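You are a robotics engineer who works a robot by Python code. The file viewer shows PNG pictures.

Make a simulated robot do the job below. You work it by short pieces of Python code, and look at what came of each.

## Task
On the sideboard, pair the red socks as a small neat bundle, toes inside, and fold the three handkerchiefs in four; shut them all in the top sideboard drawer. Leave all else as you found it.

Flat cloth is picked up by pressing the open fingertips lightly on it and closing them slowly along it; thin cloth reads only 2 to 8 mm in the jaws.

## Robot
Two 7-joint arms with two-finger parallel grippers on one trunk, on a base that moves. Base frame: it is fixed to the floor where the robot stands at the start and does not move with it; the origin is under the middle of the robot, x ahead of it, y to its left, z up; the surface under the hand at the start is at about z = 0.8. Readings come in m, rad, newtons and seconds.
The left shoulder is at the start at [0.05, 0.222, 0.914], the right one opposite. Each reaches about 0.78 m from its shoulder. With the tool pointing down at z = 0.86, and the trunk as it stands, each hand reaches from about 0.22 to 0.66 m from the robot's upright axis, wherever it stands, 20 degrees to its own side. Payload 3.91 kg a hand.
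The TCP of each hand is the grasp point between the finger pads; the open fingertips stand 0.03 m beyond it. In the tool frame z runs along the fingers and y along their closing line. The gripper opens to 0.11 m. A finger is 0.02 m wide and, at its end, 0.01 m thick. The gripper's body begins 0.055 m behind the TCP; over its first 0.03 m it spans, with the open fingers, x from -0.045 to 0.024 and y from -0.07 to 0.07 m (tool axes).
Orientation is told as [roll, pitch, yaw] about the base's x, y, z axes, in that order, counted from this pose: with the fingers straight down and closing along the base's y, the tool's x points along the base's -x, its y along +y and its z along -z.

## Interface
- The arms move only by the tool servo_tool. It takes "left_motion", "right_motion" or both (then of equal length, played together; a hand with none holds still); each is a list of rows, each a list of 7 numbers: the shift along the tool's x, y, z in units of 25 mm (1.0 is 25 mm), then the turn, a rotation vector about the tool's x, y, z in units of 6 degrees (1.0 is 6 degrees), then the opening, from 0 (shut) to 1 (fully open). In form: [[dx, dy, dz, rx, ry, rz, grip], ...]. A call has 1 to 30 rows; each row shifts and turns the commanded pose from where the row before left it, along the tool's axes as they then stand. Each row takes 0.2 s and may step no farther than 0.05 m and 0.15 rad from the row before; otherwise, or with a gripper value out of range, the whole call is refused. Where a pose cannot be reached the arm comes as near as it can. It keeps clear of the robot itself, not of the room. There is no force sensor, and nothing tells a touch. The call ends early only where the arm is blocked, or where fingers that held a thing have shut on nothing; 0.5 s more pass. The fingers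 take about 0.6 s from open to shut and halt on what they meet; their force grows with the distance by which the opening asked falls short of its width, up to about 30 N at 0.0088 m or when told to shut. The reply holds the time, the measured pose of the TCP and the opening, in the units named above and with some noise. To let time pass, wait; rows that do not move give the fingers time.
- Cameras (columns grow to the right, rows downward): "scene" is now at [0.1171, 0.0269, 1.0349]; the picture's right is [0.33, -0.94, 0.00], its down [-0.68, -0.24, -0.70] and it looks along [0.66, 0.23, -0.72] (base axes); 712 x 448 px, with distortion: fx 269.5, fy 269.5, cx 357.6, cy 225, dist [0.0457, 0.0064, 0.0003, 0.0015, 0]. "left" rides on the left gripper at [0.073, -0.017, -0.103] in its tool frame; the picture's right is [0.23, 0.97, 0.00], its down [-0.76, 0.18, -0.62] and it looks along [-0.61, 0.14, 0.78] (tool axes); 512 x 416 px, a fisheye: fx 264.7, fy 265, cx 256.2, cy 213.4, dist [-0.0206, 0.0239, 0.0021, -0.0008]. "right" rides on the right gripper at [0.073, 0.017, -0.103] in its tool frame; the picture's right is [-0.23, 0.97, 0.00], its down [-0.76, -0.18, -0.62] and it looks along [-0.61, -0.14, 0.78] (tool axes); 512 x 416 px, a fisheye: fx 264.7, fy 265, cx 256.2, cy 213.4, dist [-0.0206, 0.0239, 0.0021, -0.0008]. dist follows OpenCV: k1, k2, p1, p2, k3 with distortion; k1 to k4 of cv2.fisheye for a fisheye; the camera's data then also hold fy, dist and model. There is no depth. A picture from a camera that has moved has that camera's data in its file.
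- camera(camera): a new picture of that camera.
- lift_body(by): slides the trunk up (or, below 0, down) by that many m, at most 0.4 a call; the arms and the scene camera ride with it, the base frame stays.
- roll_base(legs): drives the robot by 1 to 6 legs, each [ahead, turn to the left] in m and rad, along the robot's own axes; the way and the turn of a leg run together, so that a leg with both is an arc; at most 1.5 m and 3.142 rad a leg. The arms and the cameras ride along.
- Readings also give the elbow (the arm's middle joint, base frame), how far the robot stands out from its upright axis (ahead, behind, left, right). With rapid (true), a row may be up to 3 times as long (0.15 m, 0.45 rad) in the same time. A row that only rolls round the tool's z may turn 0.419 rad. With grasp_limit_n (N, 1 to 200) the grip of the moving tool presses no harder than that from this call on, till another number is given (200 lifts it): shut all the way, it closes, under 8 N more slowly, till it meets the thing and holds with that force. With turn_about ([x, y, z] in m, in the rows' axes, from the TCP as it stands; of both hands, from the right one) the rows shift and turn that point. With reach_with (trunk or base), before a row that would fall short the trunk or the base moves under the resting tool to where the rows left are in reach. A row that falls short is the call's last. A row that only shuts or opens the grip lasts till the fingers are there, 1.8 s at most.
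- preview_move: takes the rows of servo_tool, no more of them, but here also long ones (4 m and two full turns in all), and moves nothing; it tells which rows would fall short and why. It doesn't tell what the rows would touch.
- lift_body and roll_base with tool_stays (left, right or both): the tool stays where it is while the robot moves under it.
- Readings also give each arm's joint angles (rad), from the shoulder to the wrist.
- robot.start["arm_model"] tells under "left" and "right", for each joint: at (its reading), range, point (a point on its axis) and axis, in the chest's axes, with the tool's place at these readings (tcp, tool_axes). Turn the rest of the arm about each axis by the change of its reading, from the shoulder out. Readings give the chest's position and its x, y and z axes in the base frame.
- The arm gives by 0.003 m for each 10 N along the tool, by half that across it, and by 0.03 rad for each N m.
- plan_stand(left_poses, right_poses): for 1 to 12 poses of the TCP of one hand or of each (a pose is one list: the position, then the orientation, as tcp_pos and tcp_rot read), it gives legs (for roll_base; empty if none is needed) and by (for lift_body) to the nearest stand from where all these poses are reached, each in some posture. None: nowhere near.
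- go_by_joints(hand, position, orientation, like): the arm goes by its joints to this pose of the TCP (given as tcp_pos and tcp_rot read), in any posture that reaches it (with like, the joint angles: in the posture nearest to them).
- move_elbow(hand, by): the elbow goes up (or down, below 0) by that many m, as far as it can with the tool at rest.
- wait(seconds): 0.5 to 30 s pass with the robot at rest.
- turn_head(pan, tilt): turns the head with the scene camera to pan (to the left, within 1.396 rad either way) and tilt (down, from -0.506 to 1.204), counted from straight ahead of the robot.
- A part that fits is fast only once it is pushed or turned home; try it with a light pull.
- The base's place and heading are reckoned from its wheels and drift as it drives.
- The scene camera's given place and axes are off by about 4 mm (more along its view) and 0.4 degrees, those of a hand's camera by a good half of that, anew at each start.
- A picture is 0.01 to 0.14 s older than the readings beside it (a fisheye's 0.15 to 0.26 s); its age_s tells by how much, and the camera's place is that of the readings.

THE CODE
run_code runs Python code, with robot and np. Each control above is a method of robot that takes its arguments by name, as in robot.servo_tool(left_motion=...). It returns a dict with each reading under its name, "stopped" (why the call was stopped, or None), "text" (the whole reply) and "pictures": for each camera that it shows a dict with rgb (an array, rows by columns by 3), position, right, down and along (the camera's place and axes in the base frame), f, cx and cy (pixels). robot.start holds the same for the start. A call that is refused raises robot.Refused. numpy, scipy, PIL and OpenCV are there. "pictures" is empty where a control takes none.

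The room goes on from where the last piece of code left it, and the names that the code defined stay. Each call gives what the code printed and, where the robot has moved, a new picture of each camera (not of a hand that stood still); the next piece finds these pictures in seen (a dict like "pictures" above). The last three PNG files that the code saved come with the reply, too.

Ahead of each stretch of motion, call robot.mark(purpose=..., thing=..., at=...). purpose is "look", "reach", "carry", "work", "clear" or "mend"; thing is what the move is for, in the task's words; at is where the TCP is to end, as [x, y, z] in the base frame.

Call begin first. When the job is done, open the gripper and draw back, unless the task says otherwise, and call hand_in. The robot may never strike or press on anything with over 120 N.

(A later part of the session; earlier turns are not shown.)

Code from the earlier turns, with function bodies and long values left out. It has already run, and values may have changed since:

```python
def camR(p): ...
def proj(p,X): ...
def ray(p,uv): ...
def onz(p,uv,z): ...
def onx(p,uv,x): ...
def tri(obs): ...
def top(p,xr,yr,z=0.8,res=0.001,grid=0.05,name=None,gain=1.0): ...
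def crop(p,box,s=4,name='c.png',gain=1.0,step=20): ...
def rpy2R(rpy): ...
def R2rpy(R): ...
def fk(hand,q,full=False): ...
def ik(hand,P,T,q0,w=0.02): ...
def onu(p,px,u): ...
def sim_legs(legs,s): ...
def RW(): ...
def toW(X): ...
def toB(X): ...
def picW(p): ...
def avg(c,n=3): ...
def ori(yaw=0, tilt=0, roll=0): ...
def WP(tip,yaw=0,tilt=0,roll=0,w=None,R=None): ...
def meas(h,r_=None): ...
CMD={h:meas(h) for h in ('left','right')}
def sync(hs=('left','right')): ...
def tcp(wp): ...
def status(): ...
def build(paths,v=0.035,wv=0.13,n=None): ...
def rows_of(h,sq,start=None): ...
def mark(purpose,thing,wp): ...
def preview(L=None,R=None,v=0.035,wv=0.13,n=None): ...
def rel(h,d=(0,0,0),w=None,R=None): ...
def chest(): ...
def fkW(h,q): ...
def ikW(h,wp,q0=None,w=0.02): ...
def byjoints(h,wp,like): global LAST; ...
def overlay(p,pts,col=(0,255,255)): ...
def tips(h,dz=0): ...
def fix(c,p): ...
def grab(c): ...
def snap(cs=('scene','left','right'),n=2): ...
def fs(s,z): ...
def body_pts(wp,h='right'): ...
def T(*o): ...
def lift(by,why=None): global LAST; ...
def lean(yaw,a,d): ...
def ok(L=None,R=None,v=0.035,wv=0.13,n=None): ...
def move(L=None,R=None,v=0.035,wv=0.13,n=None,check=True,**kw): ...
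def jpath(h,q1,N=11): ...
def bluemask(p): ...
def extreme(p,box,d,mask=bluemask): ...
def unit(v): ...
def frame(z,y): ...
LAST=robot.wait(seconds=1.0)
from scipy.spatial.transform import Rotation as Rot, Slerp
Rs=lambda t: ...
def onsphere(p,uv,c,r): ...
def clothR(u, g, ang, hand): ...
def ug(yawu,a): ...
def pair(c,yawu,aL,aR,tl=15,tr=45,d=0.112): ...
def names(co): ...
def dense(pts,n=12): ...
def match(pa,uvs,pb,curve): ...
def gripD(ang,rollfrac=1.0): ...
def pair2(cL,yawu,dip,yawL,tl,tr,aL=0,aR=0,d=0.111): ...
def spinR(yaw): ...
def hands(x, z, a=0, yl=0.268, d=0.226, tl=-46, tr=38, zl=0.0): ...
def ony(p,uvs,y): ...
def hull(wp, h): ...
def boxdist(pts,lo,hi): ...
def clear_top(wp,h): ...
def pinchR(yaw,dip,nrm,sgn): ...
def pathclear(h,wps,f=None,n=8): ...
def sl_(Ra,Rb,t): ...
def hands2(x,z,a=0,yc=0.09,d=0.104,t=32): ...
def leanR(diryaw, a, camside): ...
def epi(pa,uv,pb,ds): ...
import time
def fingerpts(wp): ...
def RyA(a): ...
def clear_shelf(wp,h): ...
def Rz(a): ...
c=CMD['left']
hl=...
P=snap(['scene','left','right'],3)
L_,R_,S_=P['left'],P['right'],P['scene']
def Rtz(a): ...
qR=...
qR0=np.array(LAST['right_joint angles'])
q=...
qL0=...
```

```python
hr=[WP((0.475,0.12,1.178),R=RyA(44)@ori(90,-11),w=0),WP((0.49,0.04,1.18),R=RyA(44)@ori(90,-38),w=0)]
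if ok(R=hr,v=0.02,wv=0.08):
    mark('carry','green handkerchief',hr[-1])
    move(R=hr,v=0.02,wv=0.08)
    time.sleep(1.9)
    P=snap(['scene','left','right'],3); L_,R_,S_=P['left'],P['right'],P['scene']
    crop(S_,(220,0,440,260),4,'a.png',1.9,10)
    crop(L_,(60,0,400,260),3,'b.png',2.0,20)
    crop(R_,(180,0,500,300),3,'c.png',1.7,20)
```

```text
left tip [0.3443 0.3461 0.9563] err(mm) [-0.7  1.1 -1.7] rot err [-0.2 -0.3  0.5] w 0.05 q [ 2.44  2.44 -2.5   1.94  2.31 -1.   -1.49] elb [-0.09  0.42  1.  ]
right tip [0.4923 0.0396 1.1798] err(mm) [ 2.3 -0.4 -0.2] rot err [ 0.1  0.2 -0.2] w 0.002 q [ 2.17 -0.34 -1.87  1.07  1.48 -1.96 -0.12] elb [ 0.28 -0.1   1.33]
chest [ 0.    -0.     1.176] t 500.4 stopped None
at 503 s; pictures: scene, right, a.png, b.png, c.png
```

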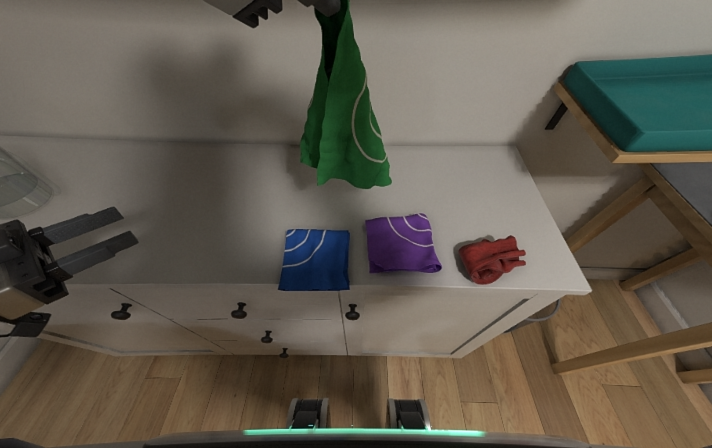

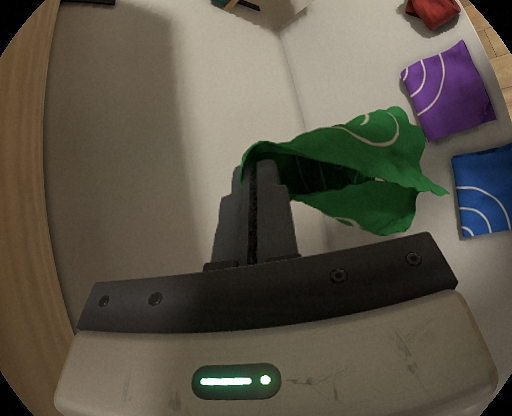

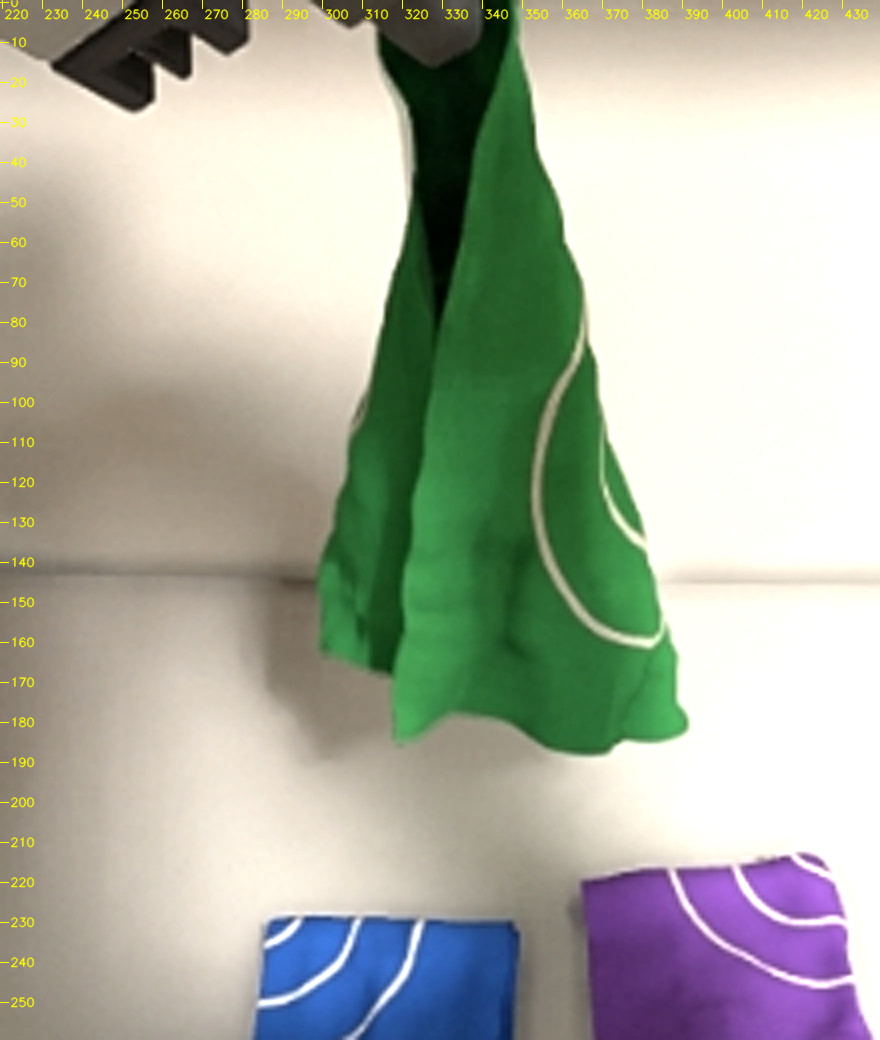

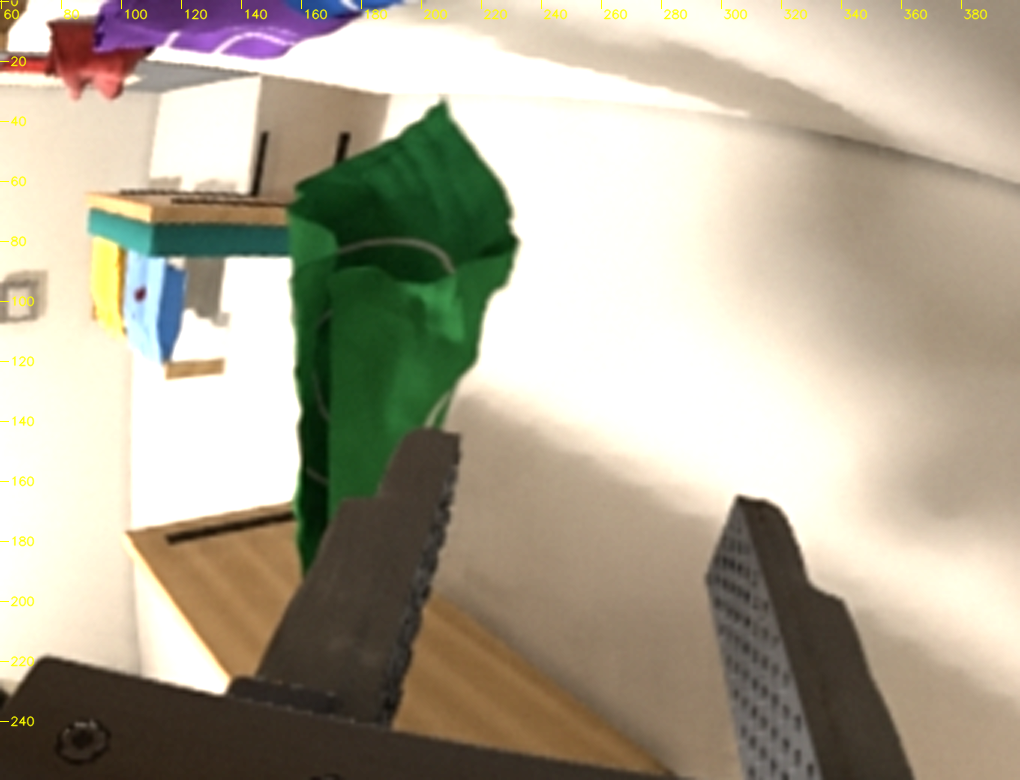

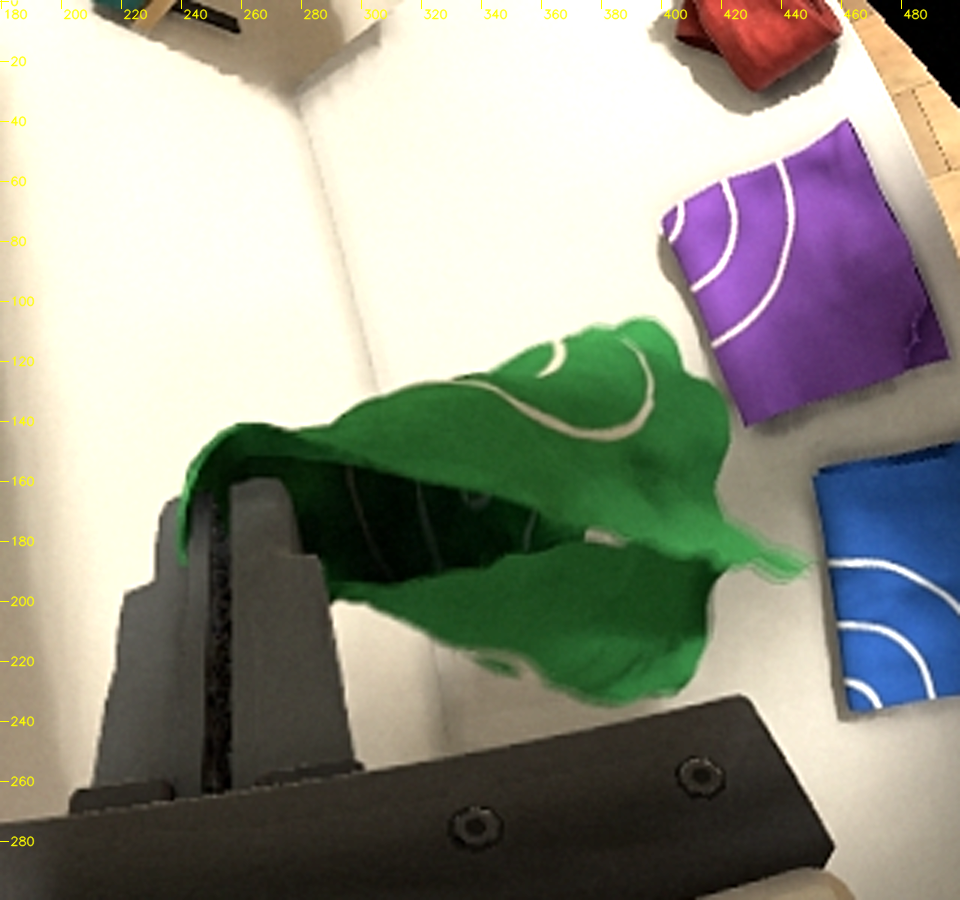

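```python
c=CMD['right']
for roll in (-45,-55,-65):
    Rn=c['R']@Rtz(roll); eH=np.cos(np.radians(58))*Rn[:,2]-np.sin(np.radians(58))*Rn[:,0]
    wp=WP(c['tip'],R=Rn,w=0); print(roll,Rn[:,1].round(2),eH.round(2),round(clear_shelf(wp,'right'),3))
hr=[WP((0.465,0.045,1.18),R=c['R']@Rtz(-58),w=0)]
print(pathclear('right',hr,clear_shelf), hr[0]['R'].round(2))
hp=hull(hr[0],'right'); print(hp[hp[:,2]>1.28][:,0].max(), hp[hp[:,0]>0.50][:,2].max())
```

```text
-45 [-0.81 -0.56 -0.18] [ 0.12  0.15 -0.98] 0.045
-55 [-0.76 -0.65 -0.04] [-0.    0.06 -1.  ] 0.053
-65 [-0.69 -0.71  0.11] [-0.11 -0.04 -0.99] 0.046
[0.0421] [[ 0.38 -0.74  0.55]
 [-0.42 -0.67 -0.62]
 [ 0.82  0.01 -0.57]]
Traceback (most recent call last):
  File "code217", line 7, in <module>
    hp=hull(hr[0],'right'); print(hp[hp[:,2]>1.28][:,0].max(), hp[hp[:,0]>0.50][:,2].max())
                                                               ~~~~~~~~~~~~~~~~~~~~~~~~~^^
ValueError: zero-size array to reduction operation maximum which has no identity
at 503 s; pictures: none, as the robot has not moved
```

```python
hr=[WP((0.475,0.045,1.18),R=c['R']@Rtz(-58),w=0)]
if ok(R=hr,wv=0.11):
    mark('carry','green handkerchief',hr[-1])
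    move(R=hr,wv=0.11)
    time.sleep(1.9)
    P=snap(['scene','left','right'],3); L_,R_,S_=P['left'],P['right'],P['scene']
    crop(S_,(220,0,440,260),4,'a.png',1.9,10)
    crop(L_,(100,0,300,220),4,'b.png',2.0,10)
    crop(R_,(140,60,460,330),3,'c.png',1.7,20)
```

```text
left tip [0.3442 0.3462 0.9564] err(mm) [-0.8  1.2 -1.6] rot err [-0.2 -0.3  0.5] w 0.05 q [ 2.44  2.44 -2.5   1.94  2.31 -1.   -1.49] elb [-0.09  0.42  1.  ]
right tip [0.4776 0.045  1.1791] err(mm) [ 2.6  0.  -0.9] rot err [ 0.2  0.6 -0. ] w 0.002 q [ 2.19 -0.35 -1.86  1.11  1.51 -1.97 -1.09] elb [ 0.28 -0.1   1.33]
chest [0.    0.    1.176] t 506.7 stopped None
at 509 s; pictures: scene, right, a.png, b.png, c.png
```

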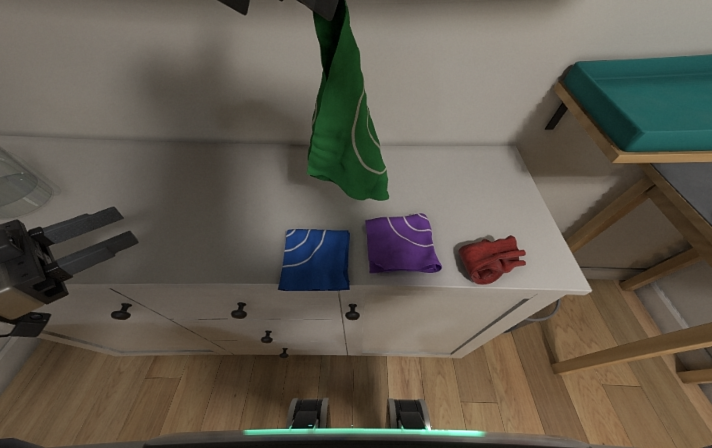

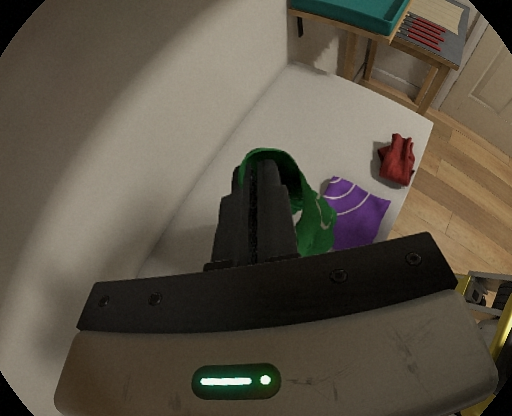

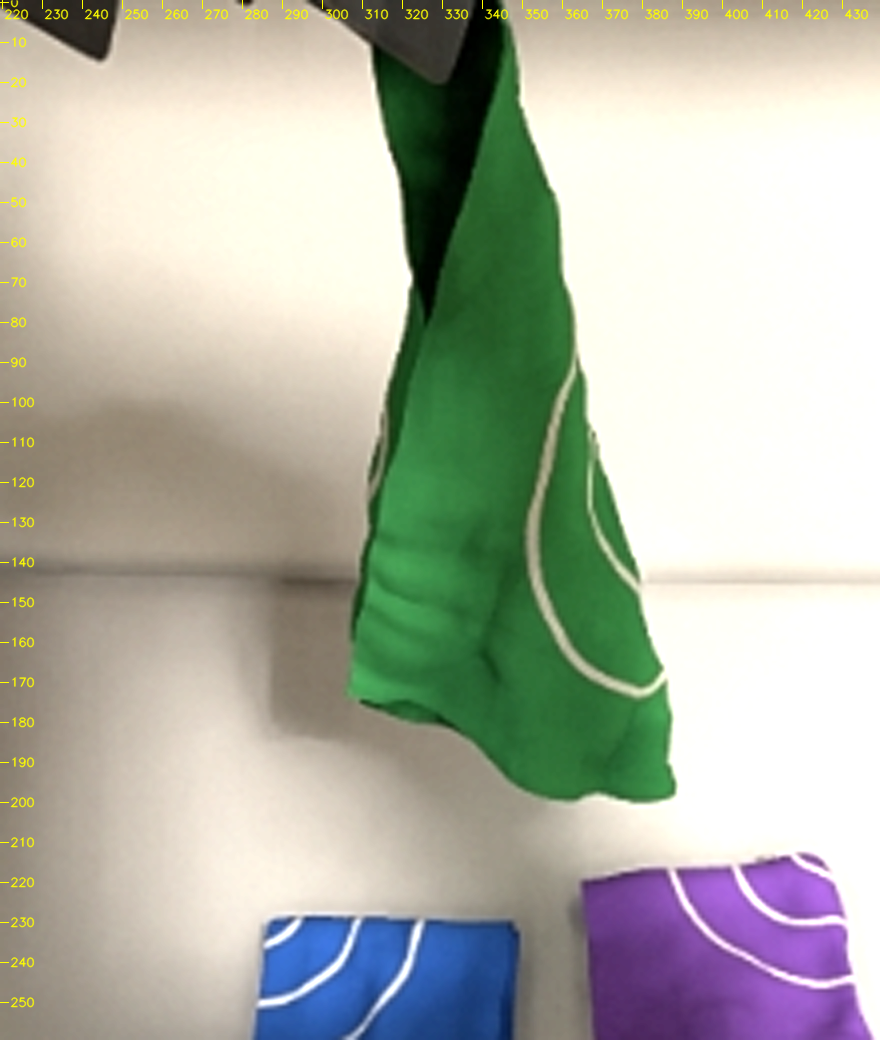

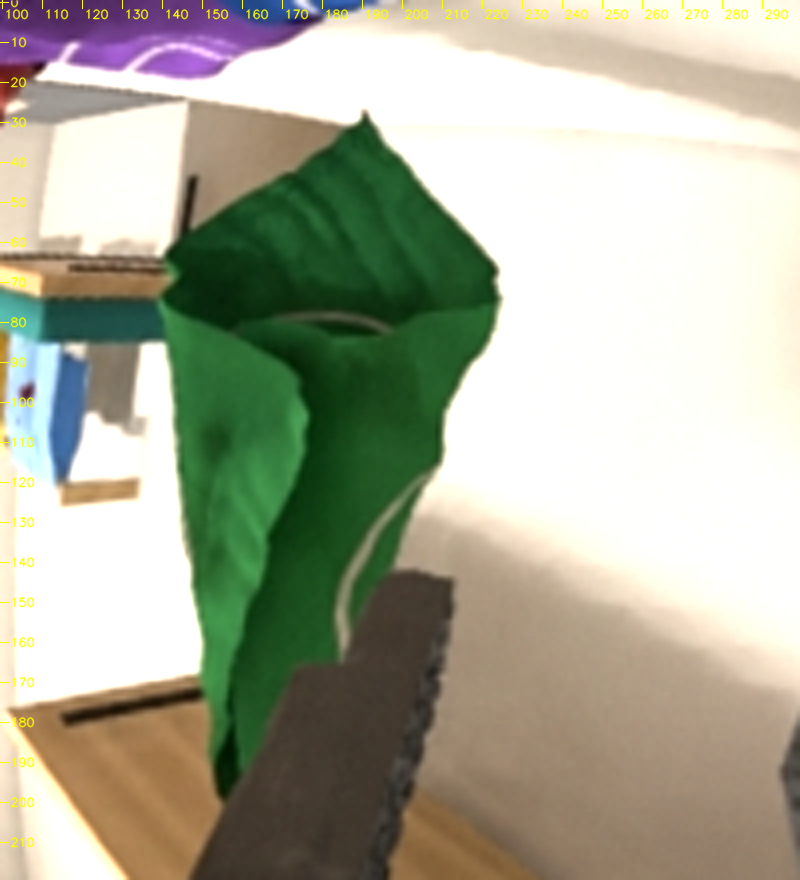

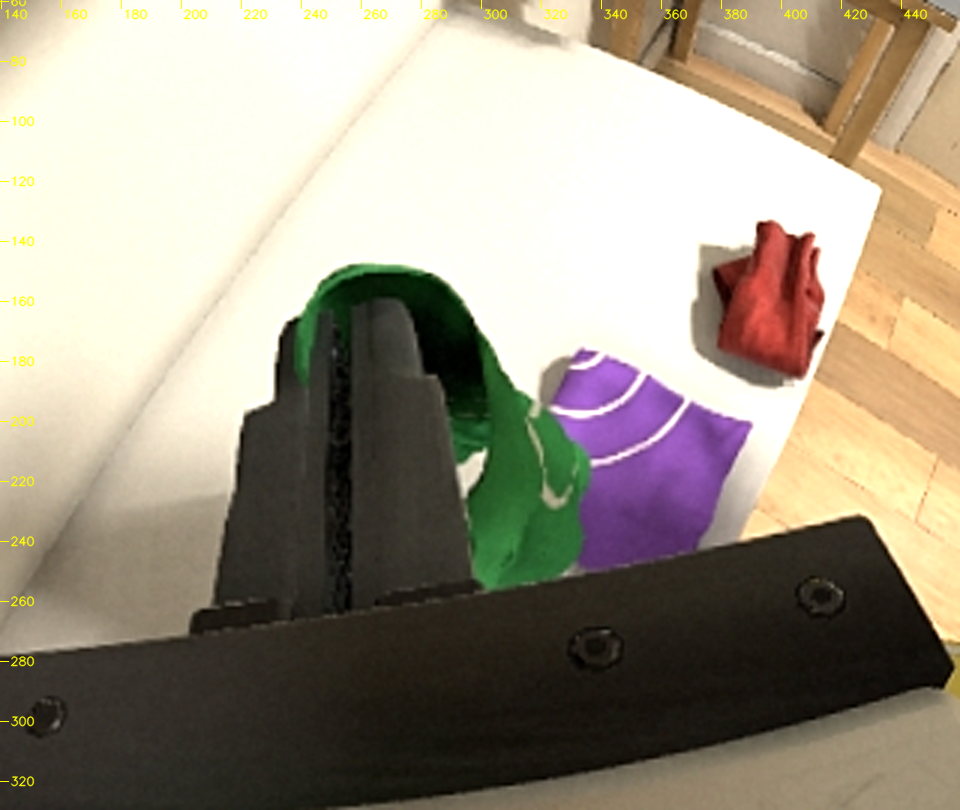

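```python
keys=[(0.30,1.07,20),(0.29,0.955,10),(0.36,0.895,20),(0.508,0.888,35),(0.475,0.898,15),(0.425,0.908,-5),(0.388,0.913,-15),(0.36,0.89,-25),(0.338,0.855,-30),(0.315,0.815,-33)]
for tr in (38,50):
  for q0 in ([1.2,0.2,-1.2,1.8,0.8,-1.3,0.0],[1.8,0.3,-1.7,1.6,1.5,-1.4,-0.3]):
    q=np.array(q0); print('tr',tr)
    for x,z,a in keys:
        wp=WP((x,0.197,z),R=RyA(a)@ori(90,tr),w=0); q,e1,e2=ikW('right',wp,q); print('  ',x,z,a,q.round(2),round(e1,3),round(e2,2))
```

```text
tr 38
   0.3 1.07 20 [ 1.29 -0.07 -1.19  2.03  0.93 -1.54  0.23] 0.0 0.0
   0.29 0.955 10 [ 1.05  0.03 -1.36  1.99  0.83 -1.32  0.19] 0.0 0.0
   0.36 0.895 20 [ 1.01  0.1  -1.46  1.81  0.66 -1.1   0.03] 0.0 0.0
   0.508 0.888 35 [ 1.12  0.06 -1.48  1.39  0.67 -0.77 -0.26] 0.0 0.0
   0.475 0.898 15 [ 1.13  0.04 -1.36  1.35  1.09 -0.94 -0.39] 0.0 0.0
   0.425 0.908 -5 [ 1.11  0.02 -1.27  1.32  1.37 -1.12 -0.37] 0.0 0.0
   0.388 0.913 -15 [ 1.08  0.02 -1.24  1.36  1.47 -1.19 -0.3 ] 0.0 0.0
   0.36 0.89 -25 [ 1.01  0.01 -1.24  1.31  1.55 -1.21 -0.31] 0.0 0.0
   0.338 0.855 -30 [ 0.93  0.   -1.26  1.27  1.58 -1.19 -0.35] 0.0 0.0
   0.315 0.815 -33 [ 0.84 -0.   -1.29  1.23  1.57 -1.15 -0.4 ] 0.0 0.0
tr 38
   0.3 1.07 20 [ 1.66  0.03 -1.43  2.03  1.12 -1.2   0.43] 0.0 0.0
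   0.29 0.955 10 [ 1.41  0.06 -1.62  1.99  0.97 -1.03  0.44] 0.0 0.0
   0.36 0.895 20 [ 1.33  0.09 -1.75  1.81  0.75 -0.88  0.33] 0.0 0.0
   0.508 0.888 35 [ 1.38  0.04 -1.82  1.39  0.73 -0.59  0.07] 0.0 0.0
   0.475 0.898 15 [ 1.36  0.06 -1.66  1.35  1.29 -0.73 -0.28] 0.0 0.0
   0.425 0.908 -5 [ 1.31  0.05 -1.54  1.32  1.61 -0.92 -0.35] 0.0 0.0
   0.388 0.913 -15 [ 1.28  0.06 -1.5   1.36  1.71 -0.98 -0.31] 0.0 0.0
   0.36 0.89 -25 [ 1.19  0.05 -1.49  1.31  1.81 -1.02 -0.33] 0.0 0.0
   0.338 0.855 -30 [ 1.1   0.04 -1.51  1.27  1.83 -1.01 -0.37] 0.0 0.0
   0.315 0.815 -33 [ 1.01  0.02 -1.54  1.23  1.83 -0.98 -0.42] 0.0 0.0
tr 50
   0.3 1.07 20 [ 1.16  0.05 -1.18  2.13  0.84 -1.33  0.15] 0.0 0.0
   0.29 0.955 10 [ 0.92  0.16 -1.33  2.06  0.75 -1.1   0.1 ] 0.0 0.0
   0.36 0.895 20 [ 0.9   0.21 -1.41  1.84  0.66 -0.84 -0.1 ] 0.0 0.0
   0.508 0.888 35 [ 1.08  0.14 -1.48  1.37  0.86 -0.49 -0.48] 0.0 0.0
   0.475 0.898 15 [ 1.09  0.13 -1.39  1.37  1.26 -0.69 -0.56] 0.0 0.0
   0.425 0.908 -5 [ 1.08  0.13 -1.33  1.4   1.5  -0.86 -0.47] 0.0 0.0
   0.388 0.913 -15 [ 1.05  0.14 -1.32  1.46  1.58 -0.91 -0.37] 0.0 0.0
   0.36 0.89 -25 [ 0.98  0.14 -1.31  1.43  1.66 -0.94 -0.37] 0.0 0.0
   0.338 0.855 -30 [ 0.89  0.13 -1.33  1.39  1.7  -0.92 -0.41] 0.0 0.0
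   0.315 0.815 -33 [ 0.8   0.12 -1.36  1.34  1.71 -0.89 -0.47] 0.0 0.0
tr 50
   0.3 1.07 20 [ 1.45  0.14 -1.38  2.13  0.93 -1.08  0.36] 0.0 0.0
   0.29 0.955 10 [ 1.2   0.19 -1.56  2.06  0.78 -0.9   0.35] 0.0 0.0
   0.36 0.895 20 [ 1.15  0.21 -1.66  1.84  0.63 -0.69  0.19] 0.0 0.0
   0.508 0.888 35 [ 1.32  0.12 -1.82  1.37  0.75 -0.3  -0.03] 0.0 0.0
   0.475 0.898 15 [ 1.27  0.14 -1.64  1.37  1.42 -0.51 -0.49] 0.0 0.0
   0.425 0.908 -5 [ 1.24  0.15 -1.55  1.4   1.69 -0.7  -0.48] 0.0 0.0
   0.388 0.913 -15 [ 1.22  0.17 -1.53  1.46  1.78 -0.74 -0.39] 0.0 0.0
   0.36 0.89 -25 [ 1.13  0.16 -1.52  1.43  1.87 -0.78 -0.41] 0.0 0.0
   0.338 0.855 -30 [ 1.04  0.15 -1.53  1.39  1.9  -0.78 -0.45] 0.0 0.0
   0.315 0.815 -33 [ 0.94  0.13 -1.55  1.34  1.91 -0.76 -0.52] 0.0 0.0
at 509 s; pictures: none, as the robot has not moved
```

```python
P=snap(['scene','left'],3); L_,S_=P['left'],P['scene']
crop(S_,(285,120,395,215),9,'a.png',2.0,10); crop(L_,(130,55,235,150),9,'b.png',2.6,10)
C=T((S_,(306.5,173.5)),(L_,(173.5,94)))
cs=np.array([(306.5,173.5),(308,160),(310,145),(312,130),(317,110),(326,80)],float)
for r in match(L_,[(176,103),(174,113),(167,130),(162,150)],S_,cs): print('C up',[(x[0].round(3),x[1].round(1),round(x[2],4)) for x in r])
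cs=np.array([(306.5,173.5),(314,175),(322,175),(332,181),(340,190),(348,197),(360,199)],float)
for r in match(L_,[(168,89),(160,84),(150,79),(141,75)],S_,cs): print('C low',[(x[0].round(3),x[1].round(1),round(x[2],4)) for x in r])
```

```text
[0.4438 0.0934 0.9607] [0.0065 0.0065]
C up [(array([0.444, 0.095, 0.969]), array([306.5, 173.5]), np.float64(-0.0003))]
C up [(array([0.445, 0.092, 0.985]), array([307.4, 165.6]), np.float64(-0.0005))]
C up [(array([0.441, 0.085, 1.014]), array([308.8, 153.8]), np.float64(-0.0013))]
C up [(array([0.441, 0.075, 1.051]), array([311.7, 132.5]), np.float64(-0.0008))]
C low [(array([0.447, 0.06 , 0.953]), array([328.7, 179. ]), np.float64(0.0007))]
C low [(array([0.438, 0.047, 0.946]), array([336. , 185.5]), np.float64(0.0006))]
C low [(array([0.426, 0.033, 0.94 ]), array([344. , 193.5]), np.float64(0.0004))]
C low [(array([0.419, 0.01 , 0.936]), array([357. , 198.5]), np.float64(0.0004))]
at 509 s; pictures: a.png, b.png
```

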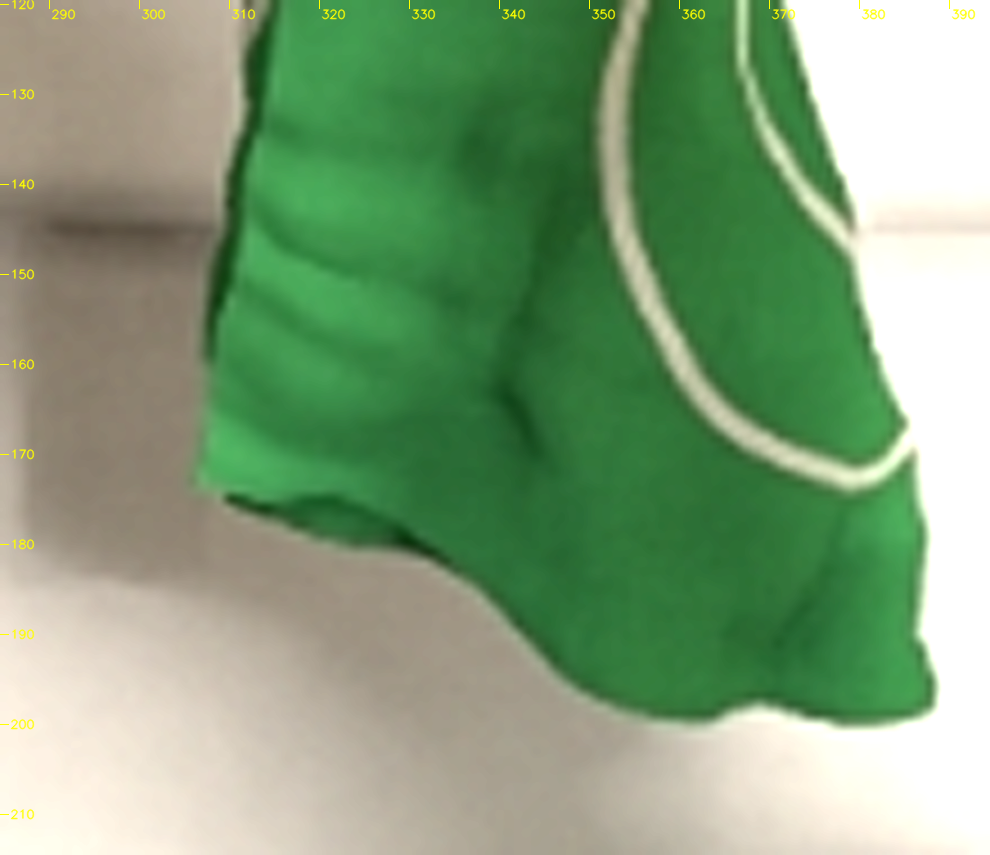

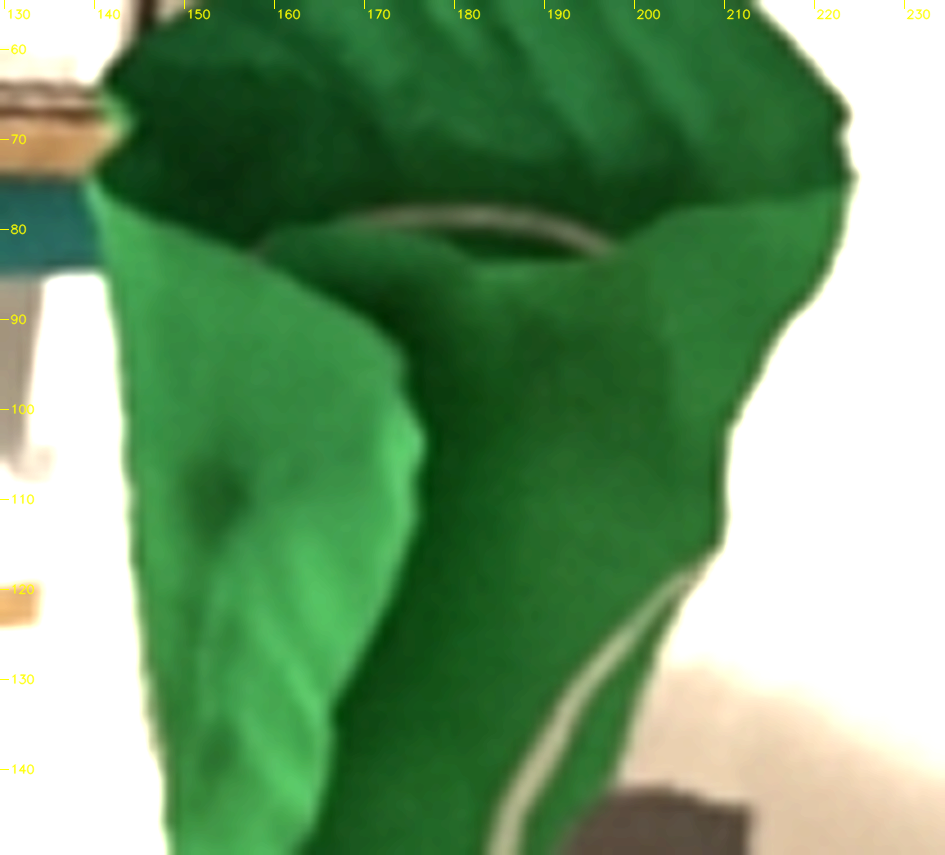

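```python
C=np.array([0.444,0.095,0.969]); gC=unit(np.array([0.06,-0.91,-0.42])); uC=unit(np.array([-0.03,-0.3,0.95])); uC=unit(uC-(uC@gC)*gC)
RC=clothR(uC,gC,36,'left'); print(RC.round(2))
preC=WP(C+0.018*(gC+uC)-0.085*RC[:,2]+np.array([-0.004,0,0.005]),R=RC,w=0.05); print(preC['tip'].round(3),clear_top(preC,'left'))
sols=[]
for q0 in ([0.6,0.7,-1.0,1.8,1.5,-0.8,-0.5],[1.0,0.9,-1.3,1.7,2.0,-1.0,-1.0],[0.2,0.7,-0.6,1.6,1.5,-1.0,-0.8],[1.4,1.2,-1.7,1.6,2.4,-1.1,-1.4]):
    q,e1,e2=ikW('left',preC,q0); sols.append(q); print(q.round(2),round(e1,4),round(e2,3),fkW('left',q)[2][3].round(2))
jpath('left',sols[1])
```

```text
[[ 0.05  1.    0.04]
 [-0.19  0.04 -0.98]
 [-0.98  0.05  0.19]]
[0.438 0.154 0.966] 0.039631011909635694
[ 0.32  0.52 -0.21  1.34  2.32 -1.49 -1.61] 0.0 0.0 [0.14 0.37 0.94]
[ 0.47  0.78 -0.66  1.34  2.72 -1.33 -1.85] 0.0 0.0 [0.15 0.43 0.99]
[ 0.3   0.44 -0.09  1.34  2.22 -1.56 -1.56] 0.0 0.0 [0.14 0.35 0.92]
[ 0.54  0.83 -0.81  1.34  2.83 -1.3  -1.93] 0.0 0.0 [0.16 0.44 1.  ]
0.0 tcp [0.323 0.367 0.961] min [0.233 0.318 0.876] max [0.372 0.465 1.012] elb [-0.09  0.42  1.  ]
0.1 tcp [0.31  0.417 0.97 ] min [0.218 0.369 0.91 ] max [0.359 0.53  1.035] elb [-0.09  0.46  1.05]
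0.2 tcp [0.313 0.446 0.99 ] min [0.221 0.401 0.953] max [0.362 0.571 1.064] elb [-0.08  0.49  1.1 ]
0.3 tcp [0.333 0.45  1.011] min [0.242 0.41  0.988] max [0.382 0.586 1.09 ] elb [-0.05  0.51  1.14]
0.4 tcp [0.362 0.432 1.024] min [0.274 0.396 0.999] max [0.411 0.576 1.105] elb [-0.    0.52  1.17]
0.5 tcp [0.393 0.395 1.026] min [0.309 0.363 1.001] max [0.442 0.543 1.107] elb [0.05 0.52 1.17]
0.6 tcp [0.418 0.346 1.019] min [0.335 0.316 0.997] max [0.477 0.494 1.098] elb [0.09 0.52 1.16]
0.7 tcp [0.434 0.293 1.007] min [0.354 0.265 0.966] max [0.501 0.436 1.081] elb [0.13 0.5  1.13]
0.8 tcp [0.44  0.244 0.993] min [0.364 0.214 0.927] max [0.512 0.375 1.06 ] elb [0.16 0.48 1.09]
0.9 tcp [0.441 0.206 0.979] min [0.367 0.175 0.885] max [0.513 0.319 1.033] elb [0.17 0.46 1.04]
1.0 tcp [0.437 0.184 0.96 ] min [0.362 0.153 0.842] max [0.506 0.273 0.997] elb [0.15 0.43 0.99]
at 509 s; pictures: none, as the robot has not moved
```

```python
jpath('left',sols[0],6)
mark('reach','green handkerchief',preC)
byjoints('left',preC,sols[0]); status()
P=snap(['scene','left'],3); L_,S_=P['left'],P['scene']
crop(S_,(240,110,400,230),7,'a.png',2.0,10); crop(L_,(150,40,370,250),5,'b.png',2.4,10)
```

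```text
0.0 tcp [0.323 0.367 0.961] min [0.233 0.318 0.876] max [0.372 0.465 1.012] elb [-0.09  0.42  1.  ]
0.2 tcp [0.321 0.453 1.005] min [0.229 0.411 0.982] max [0.37  0.583 1.085] elb [-0.07  0.49  1.12]
0.4 tcp [0.386 0.418 1.047] min [0.3   0.388 1.017] max [0.434 0.565 1.133] elb [0.03 0.52 1.18]
0.6 tcp [0.441 0.308 1.041] min [0.358 0.283 1.014] max [0.507 0.456 1.125] elb [0.13 0.51 1.14]
0.8 tcp [0.453 0.21  1.014] min [0.378 0.176 0.956] max [0.529 0.34  1.086] elb [0.18 0.45 1.04]
1.0 tcp [0.437 0.184 0.96 ] min [0.362 0.153 0.842] max [0.506 0.273 0.997] elb [0.14 0.37 0.94]
Traceback (most recent call last):
  File "code222", line 3, in <module>
    byjoints('left',preC,sols[0]); status()
    ~~~~~~~~^^^^^^^^^^^^^^^^^^^^^
  File "code16", line 4, in byjoints
    LAST=robot.go_by_joints(hand=h,position=[float(x) for x in toB(tcp(wp))],orientation=[float(x) for x in R2rpy(RW()@wp['R'])],like=[float(x) for x in like])
Refused: it found no way there; nothing moved
at 509 s; pictures: scene
```

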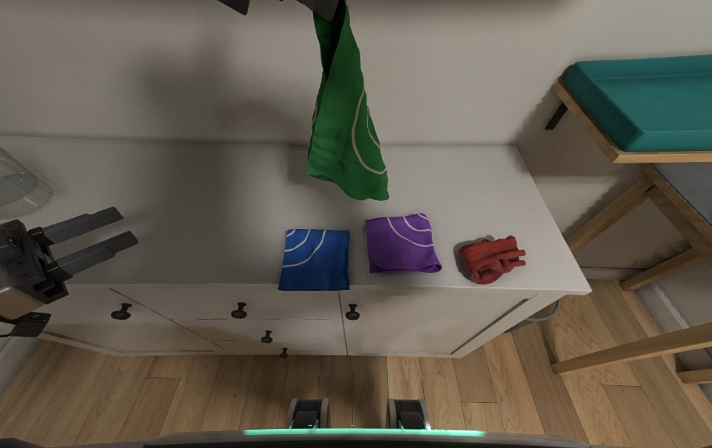

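```python
mid=WP((0.435,0.21,1.0),R=ori(-85,82),w=0.05)
q,e1,e2=ikW('left',mid,[0.6,0.7,-0.7,1.5,2.2,-1.2,-1.4]); print(q.round(2),e1,e2,clear_top(mid,'left')); jpath('left',q,6)
try:
    byjoints('left',mid,q); status()
except robot.Refused as e: print(e)
```

```text
[ 0.44  0.97 -0.44  1.54  2.45 -1.3  -1.48] 1.0547812767231985e-05 4.077975432393539e-05 0.12234695938283835
0.0 tcp [0.323 0.367 0.961] min [0.233 0.318 0.876] max [0.372 0.465 1.012] elb [-0.09  0.42  1.  ]
0.2 tcp [0.308 0.448 0.996] min [0.216 0.403 0.962] max [0.357 0.57  1.071] elb [-0.09  0.48  1.1 ]
0.4 tcp [0.35  0.442 1.039] min [0.259 0.405 1.012] max [0.399 0.581 1.121] elb [-0.02  0.51  1.17]
0.6 tcp [0.403 0.37  1.046] min [0.32  0.339 1.02 ] max [0.456 0.518 1.126] elb [0.06 0.52 1.17]
0.8 tcp [0.43  0.284 1.03 ] min [0.352 0.254 0.994] max [0.495 0.429 1.102] elb [0.12 0.5  1.12]
1.0 tcp [0.432 0.24  1.004] min [0.358 0.207 0.92 ] max [0.498 0.363 1.056] elb [0.13 0.47 1.03]
None
left tip [0.4355 0.2104 0.9999] err(mm) [ 0.5  0.4 -0.1] rot err [-0.2  0.1 -0.1] w 0.05 q [ 0.48  1.01 -0.51  1.54  2.5  -1.28 -1.51] elb [0.13 0.47 1.03]
right tip [0.4775 0.0444 1.179 ] err(mm) [ 2.5 -0.6 -1. ] rot err [ 0.1  0.4 -0.2] w 0.002 q [ 2.2  -0.35 -1.87  1.11  1.52 -1.96 -1.09] elb [ 0.28 -0.1   1.33]
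chest [ 0.    -0.     1.176] t 512.7 stopped None
at 513 s; pictures: scene, left
```

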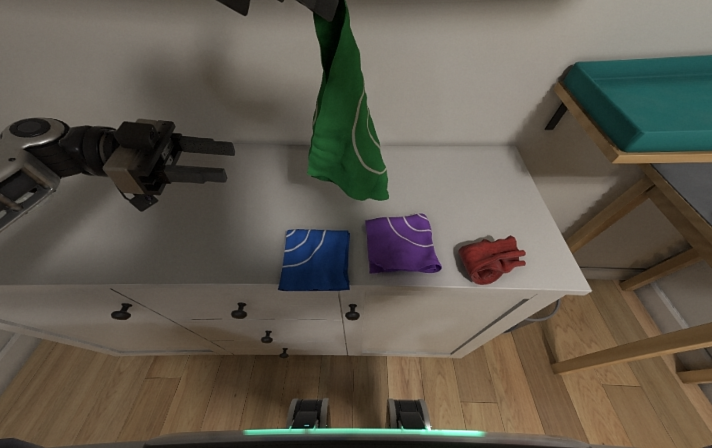

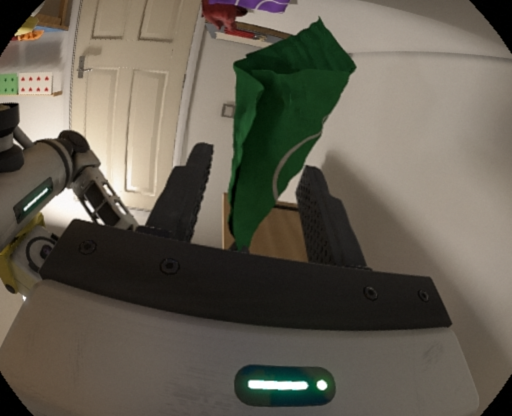

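```python
pre2=WP(C+0.018*(gC+uC)-0.055*RC[:,2]+np.array([-0.004,0,0.002]),R=RC,w=0.032); print(pre2['tip'].round(3),pathclear('left',[pre2]))
if ok(L=[pre2],v=0.025):
    mark('reach','green handkerchief',pre2)
    move(L=[pre2],v=0.025)
    P=snap(['scene','left'],3); L_,S_=P['left'],P['scene']
    crop(S_,(250,120,400,220),7,'a.png',2.0,10); crop(L_,(180,50,360,230),6,'b.png',2.6,10)
```

```text
[0.439 0.125 0.969] [0.0425]
left tip [0.4393 0.1248 0.969 ] err(mm) [ 0.6 -0.2 -0.1] rot err [-0.2  0.1  0. ] w 0.032 q [ 0.4   0.65 -0.51  1.39  2.54 -1.3  -1.74] elb [0.15 0.4  0.96]
right tip [0.4772 0.0446 1.1791] err(mm) [ 2.2 -0.4 -0.9] rot err [ 0.1  0.4 -0.2] w 0.002 q [ 2.2  -0.35 -1.87  1.11  1.52 -1.96 -1.09] elb [ 0.28 -0.1   1.33]
chest [-0.     0.     1.176] t 514.0 stopped None
at 514 s; pictures: scene, left, a.png, b.png
```

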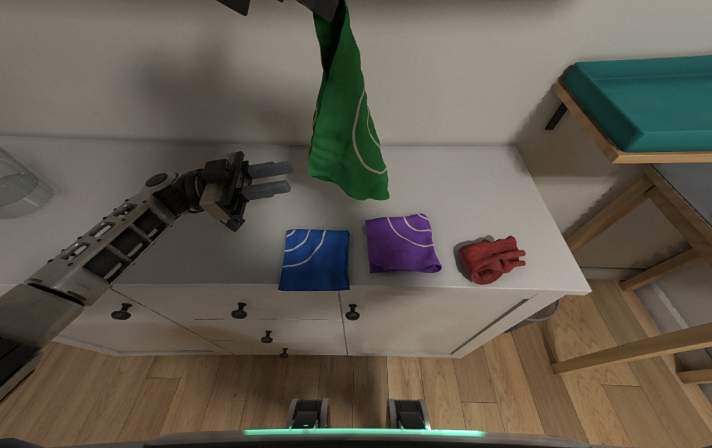

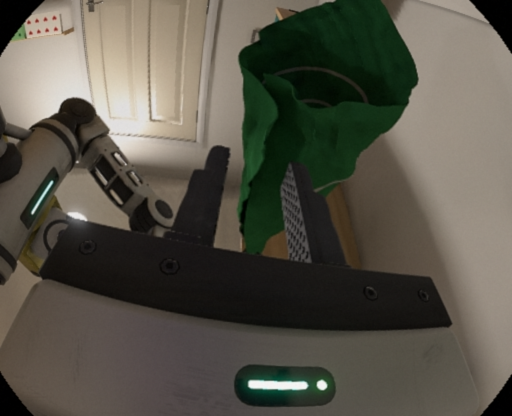

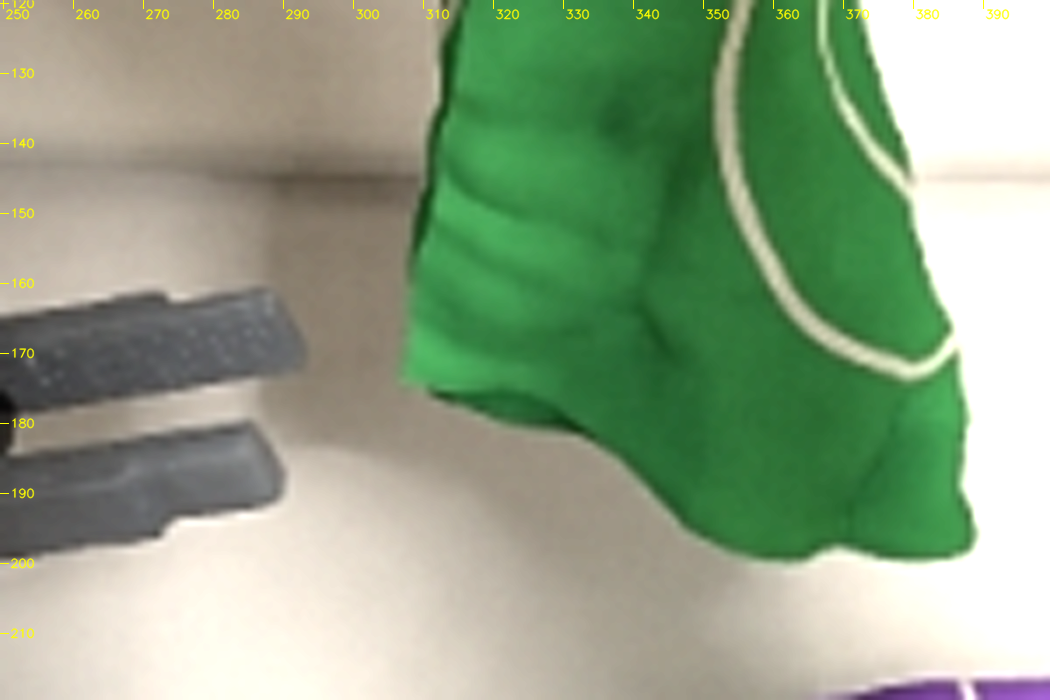

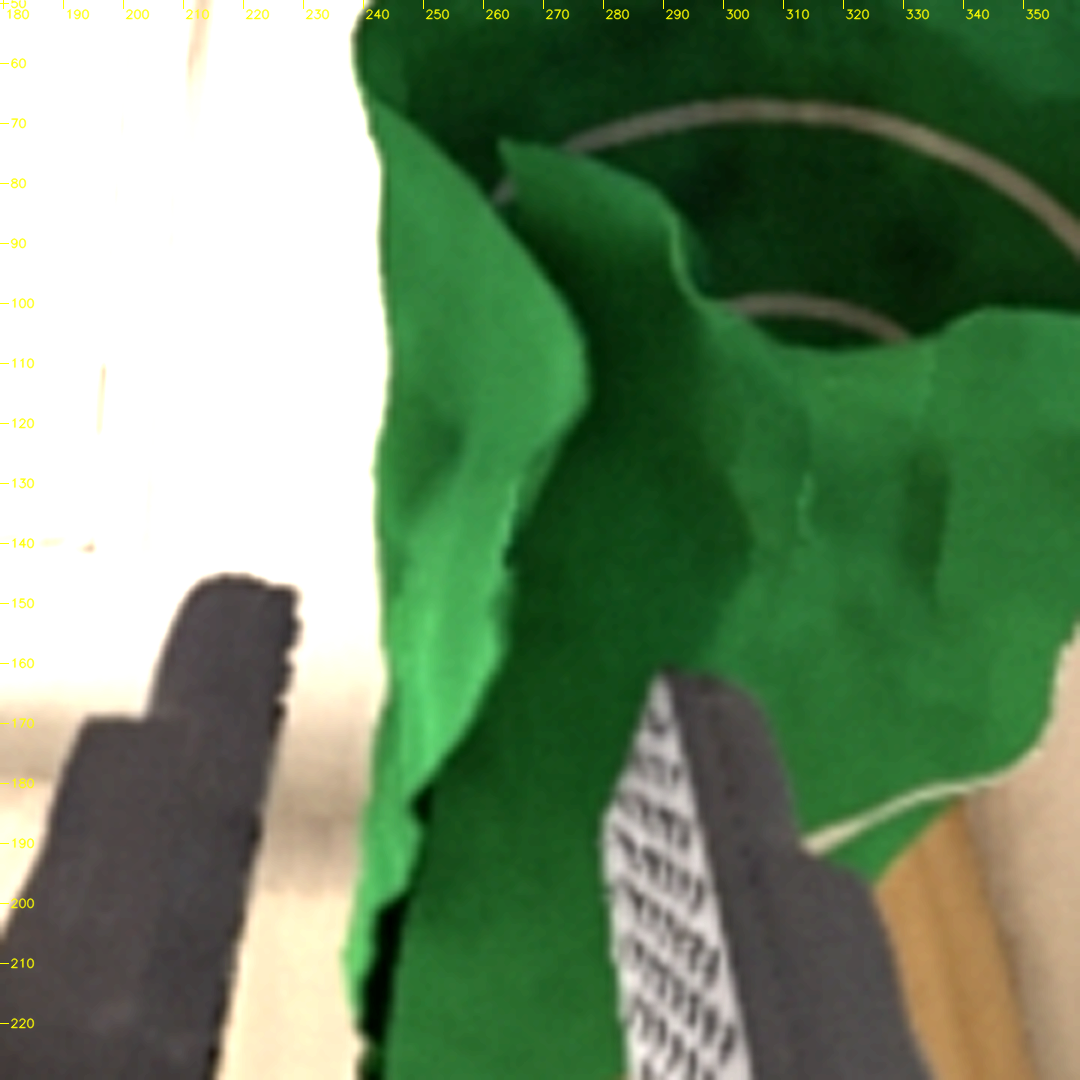

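```python
m=meas('left'); tf=lambda X:(m['R'].T@(X-m['tip'])).round(4)
cur=np.array([(242,66),(254,76),(262,84),(270,95),(276,106),(277,116),(270,125),(264.5,137),(263.5,146),(263,158),(257,172),(249,183),(248,195),(243,201),(240,212)],float)
r=match(S_,[(340,190),(332,181.5),(322,175),(314,175),(307,174),(308,163),(310,152),(313,140)],L_,cur)
for rr in r: print([(x[0].round(3),tf(x[0]),x[1].round(1)) for x in rr])
cur2=np.array([(262.5,72.5),(276,75),(288,81),(292,88),(296,99),(305,104),(315,108),(333,106),(343,101),(360,102)],float)
r=match(S_,[(311,176),(316,178),(323,180),(330,181)],L_,cur2)
for rr in r: print('H',[(x[0].round(3),tf(x[0]),x[1].round(1)) for x in rr])
```

```text
[(array([0.431, 0.04 , 0.944]), array([ 0.0405, -0.0127,  0.0778]), array([250. ,  72.7]))]
[(array([0.445, 0.054, 0.951]), array([0.0321, 0.0017, 0.0655]), array([266.7,  90.4]))]
[(array([0.453, 0.072, 0.958]), array([0.0222, 0.0109, 0.0503]), array([276.4, 110.2]))]
[(array([0.45 , 0.085, 0.96 ]), array([0.0168, 0.0085, 0.0379]), array([272.3, 122. ]))]
[(array([0.446, 0.095, 0.966]), array([0.0088, 0.0052, 0.0286]), array([265., 136.]))]
[(array([0.449, 0.091, 0.988]), array([-0.0112,  0.0088,  0.0374]), array([263., 158.]))]
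[(array([0.447, 0.084, 1.011]), array([-0.0329,  0.008 ,  0.0487]), array([255. , 174.8]))]
[(array([0.446, 0.076, 1.035]), array([-0.0543,  0.0071,  0.0611]), array([248.6, 188. ]))]
H [(array([0.47 , 0.095, 0.938]), array([0.0373, 0.0279, 0.0238]), array([312.5, 107. ]))]
H [(array([0.463, 0.085, 0.94 ]), array([0.037 , 0.0207, 0.0338]), array([299. , 100.7]))]
H [(array([0.46 , 0.073, 0.939]), array([0.0408, 0.017 , 0.0459]), array([292.7,  89.8]))]
H [(array([0.458, 0.06 , 0.938]), array([0.0437, 0.0147, 0.0581]), array([288.7,  82.2]))]
at 514 s; pictures: none, as the robot has not moved
```

```python
c=CMD['left']
G1=WP(c['tip']+c['R']@np.array([0.0,-0.003,0.020]),R=c['R'],w=0.030)
G2=WP(c['tip']+c['R']@np.array([0.001,-0.0035,0.050]),R=c['R'],w=0.030)
mark('reach','green handkerchief',G2)
move(L=[G1,G2],v=[0.02,0.011])
P=snap(['scene','left'],2); L_,S_=P['left'],P['scene']
crop(S_,(250,120,400,220),7,'a.png',2.0,10); crop(L_,(180,80,360,260),6,'b.png',2.6,10)
```

```text
left tip [0.4371 0.0757 0.9779] err(mm) [ 0.1 -0.   0.2] rot err [-0.2  0.  -0.1] w 0.029 q [ 0.4   0.59 -0.54  1.48  2.48 -1.18 -1.7 ] elb [0.16 0.38 0.95]
right tip [0.4773 0.0445 1.1791] err(mm) [ 2.3 -0.5 -0.9] rot err [ 0.1  0.4 -0.2] w 0.002 q [ 2.2  -0.35 -1.87  1.11  1.52 -1.96 -1.09] elb [ 0.28 -0.1   1.33]
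chest [0.    0.    1.176] t 515.5 stopped None
at 515 s; pictures: scene, left, a.png, b.png
```

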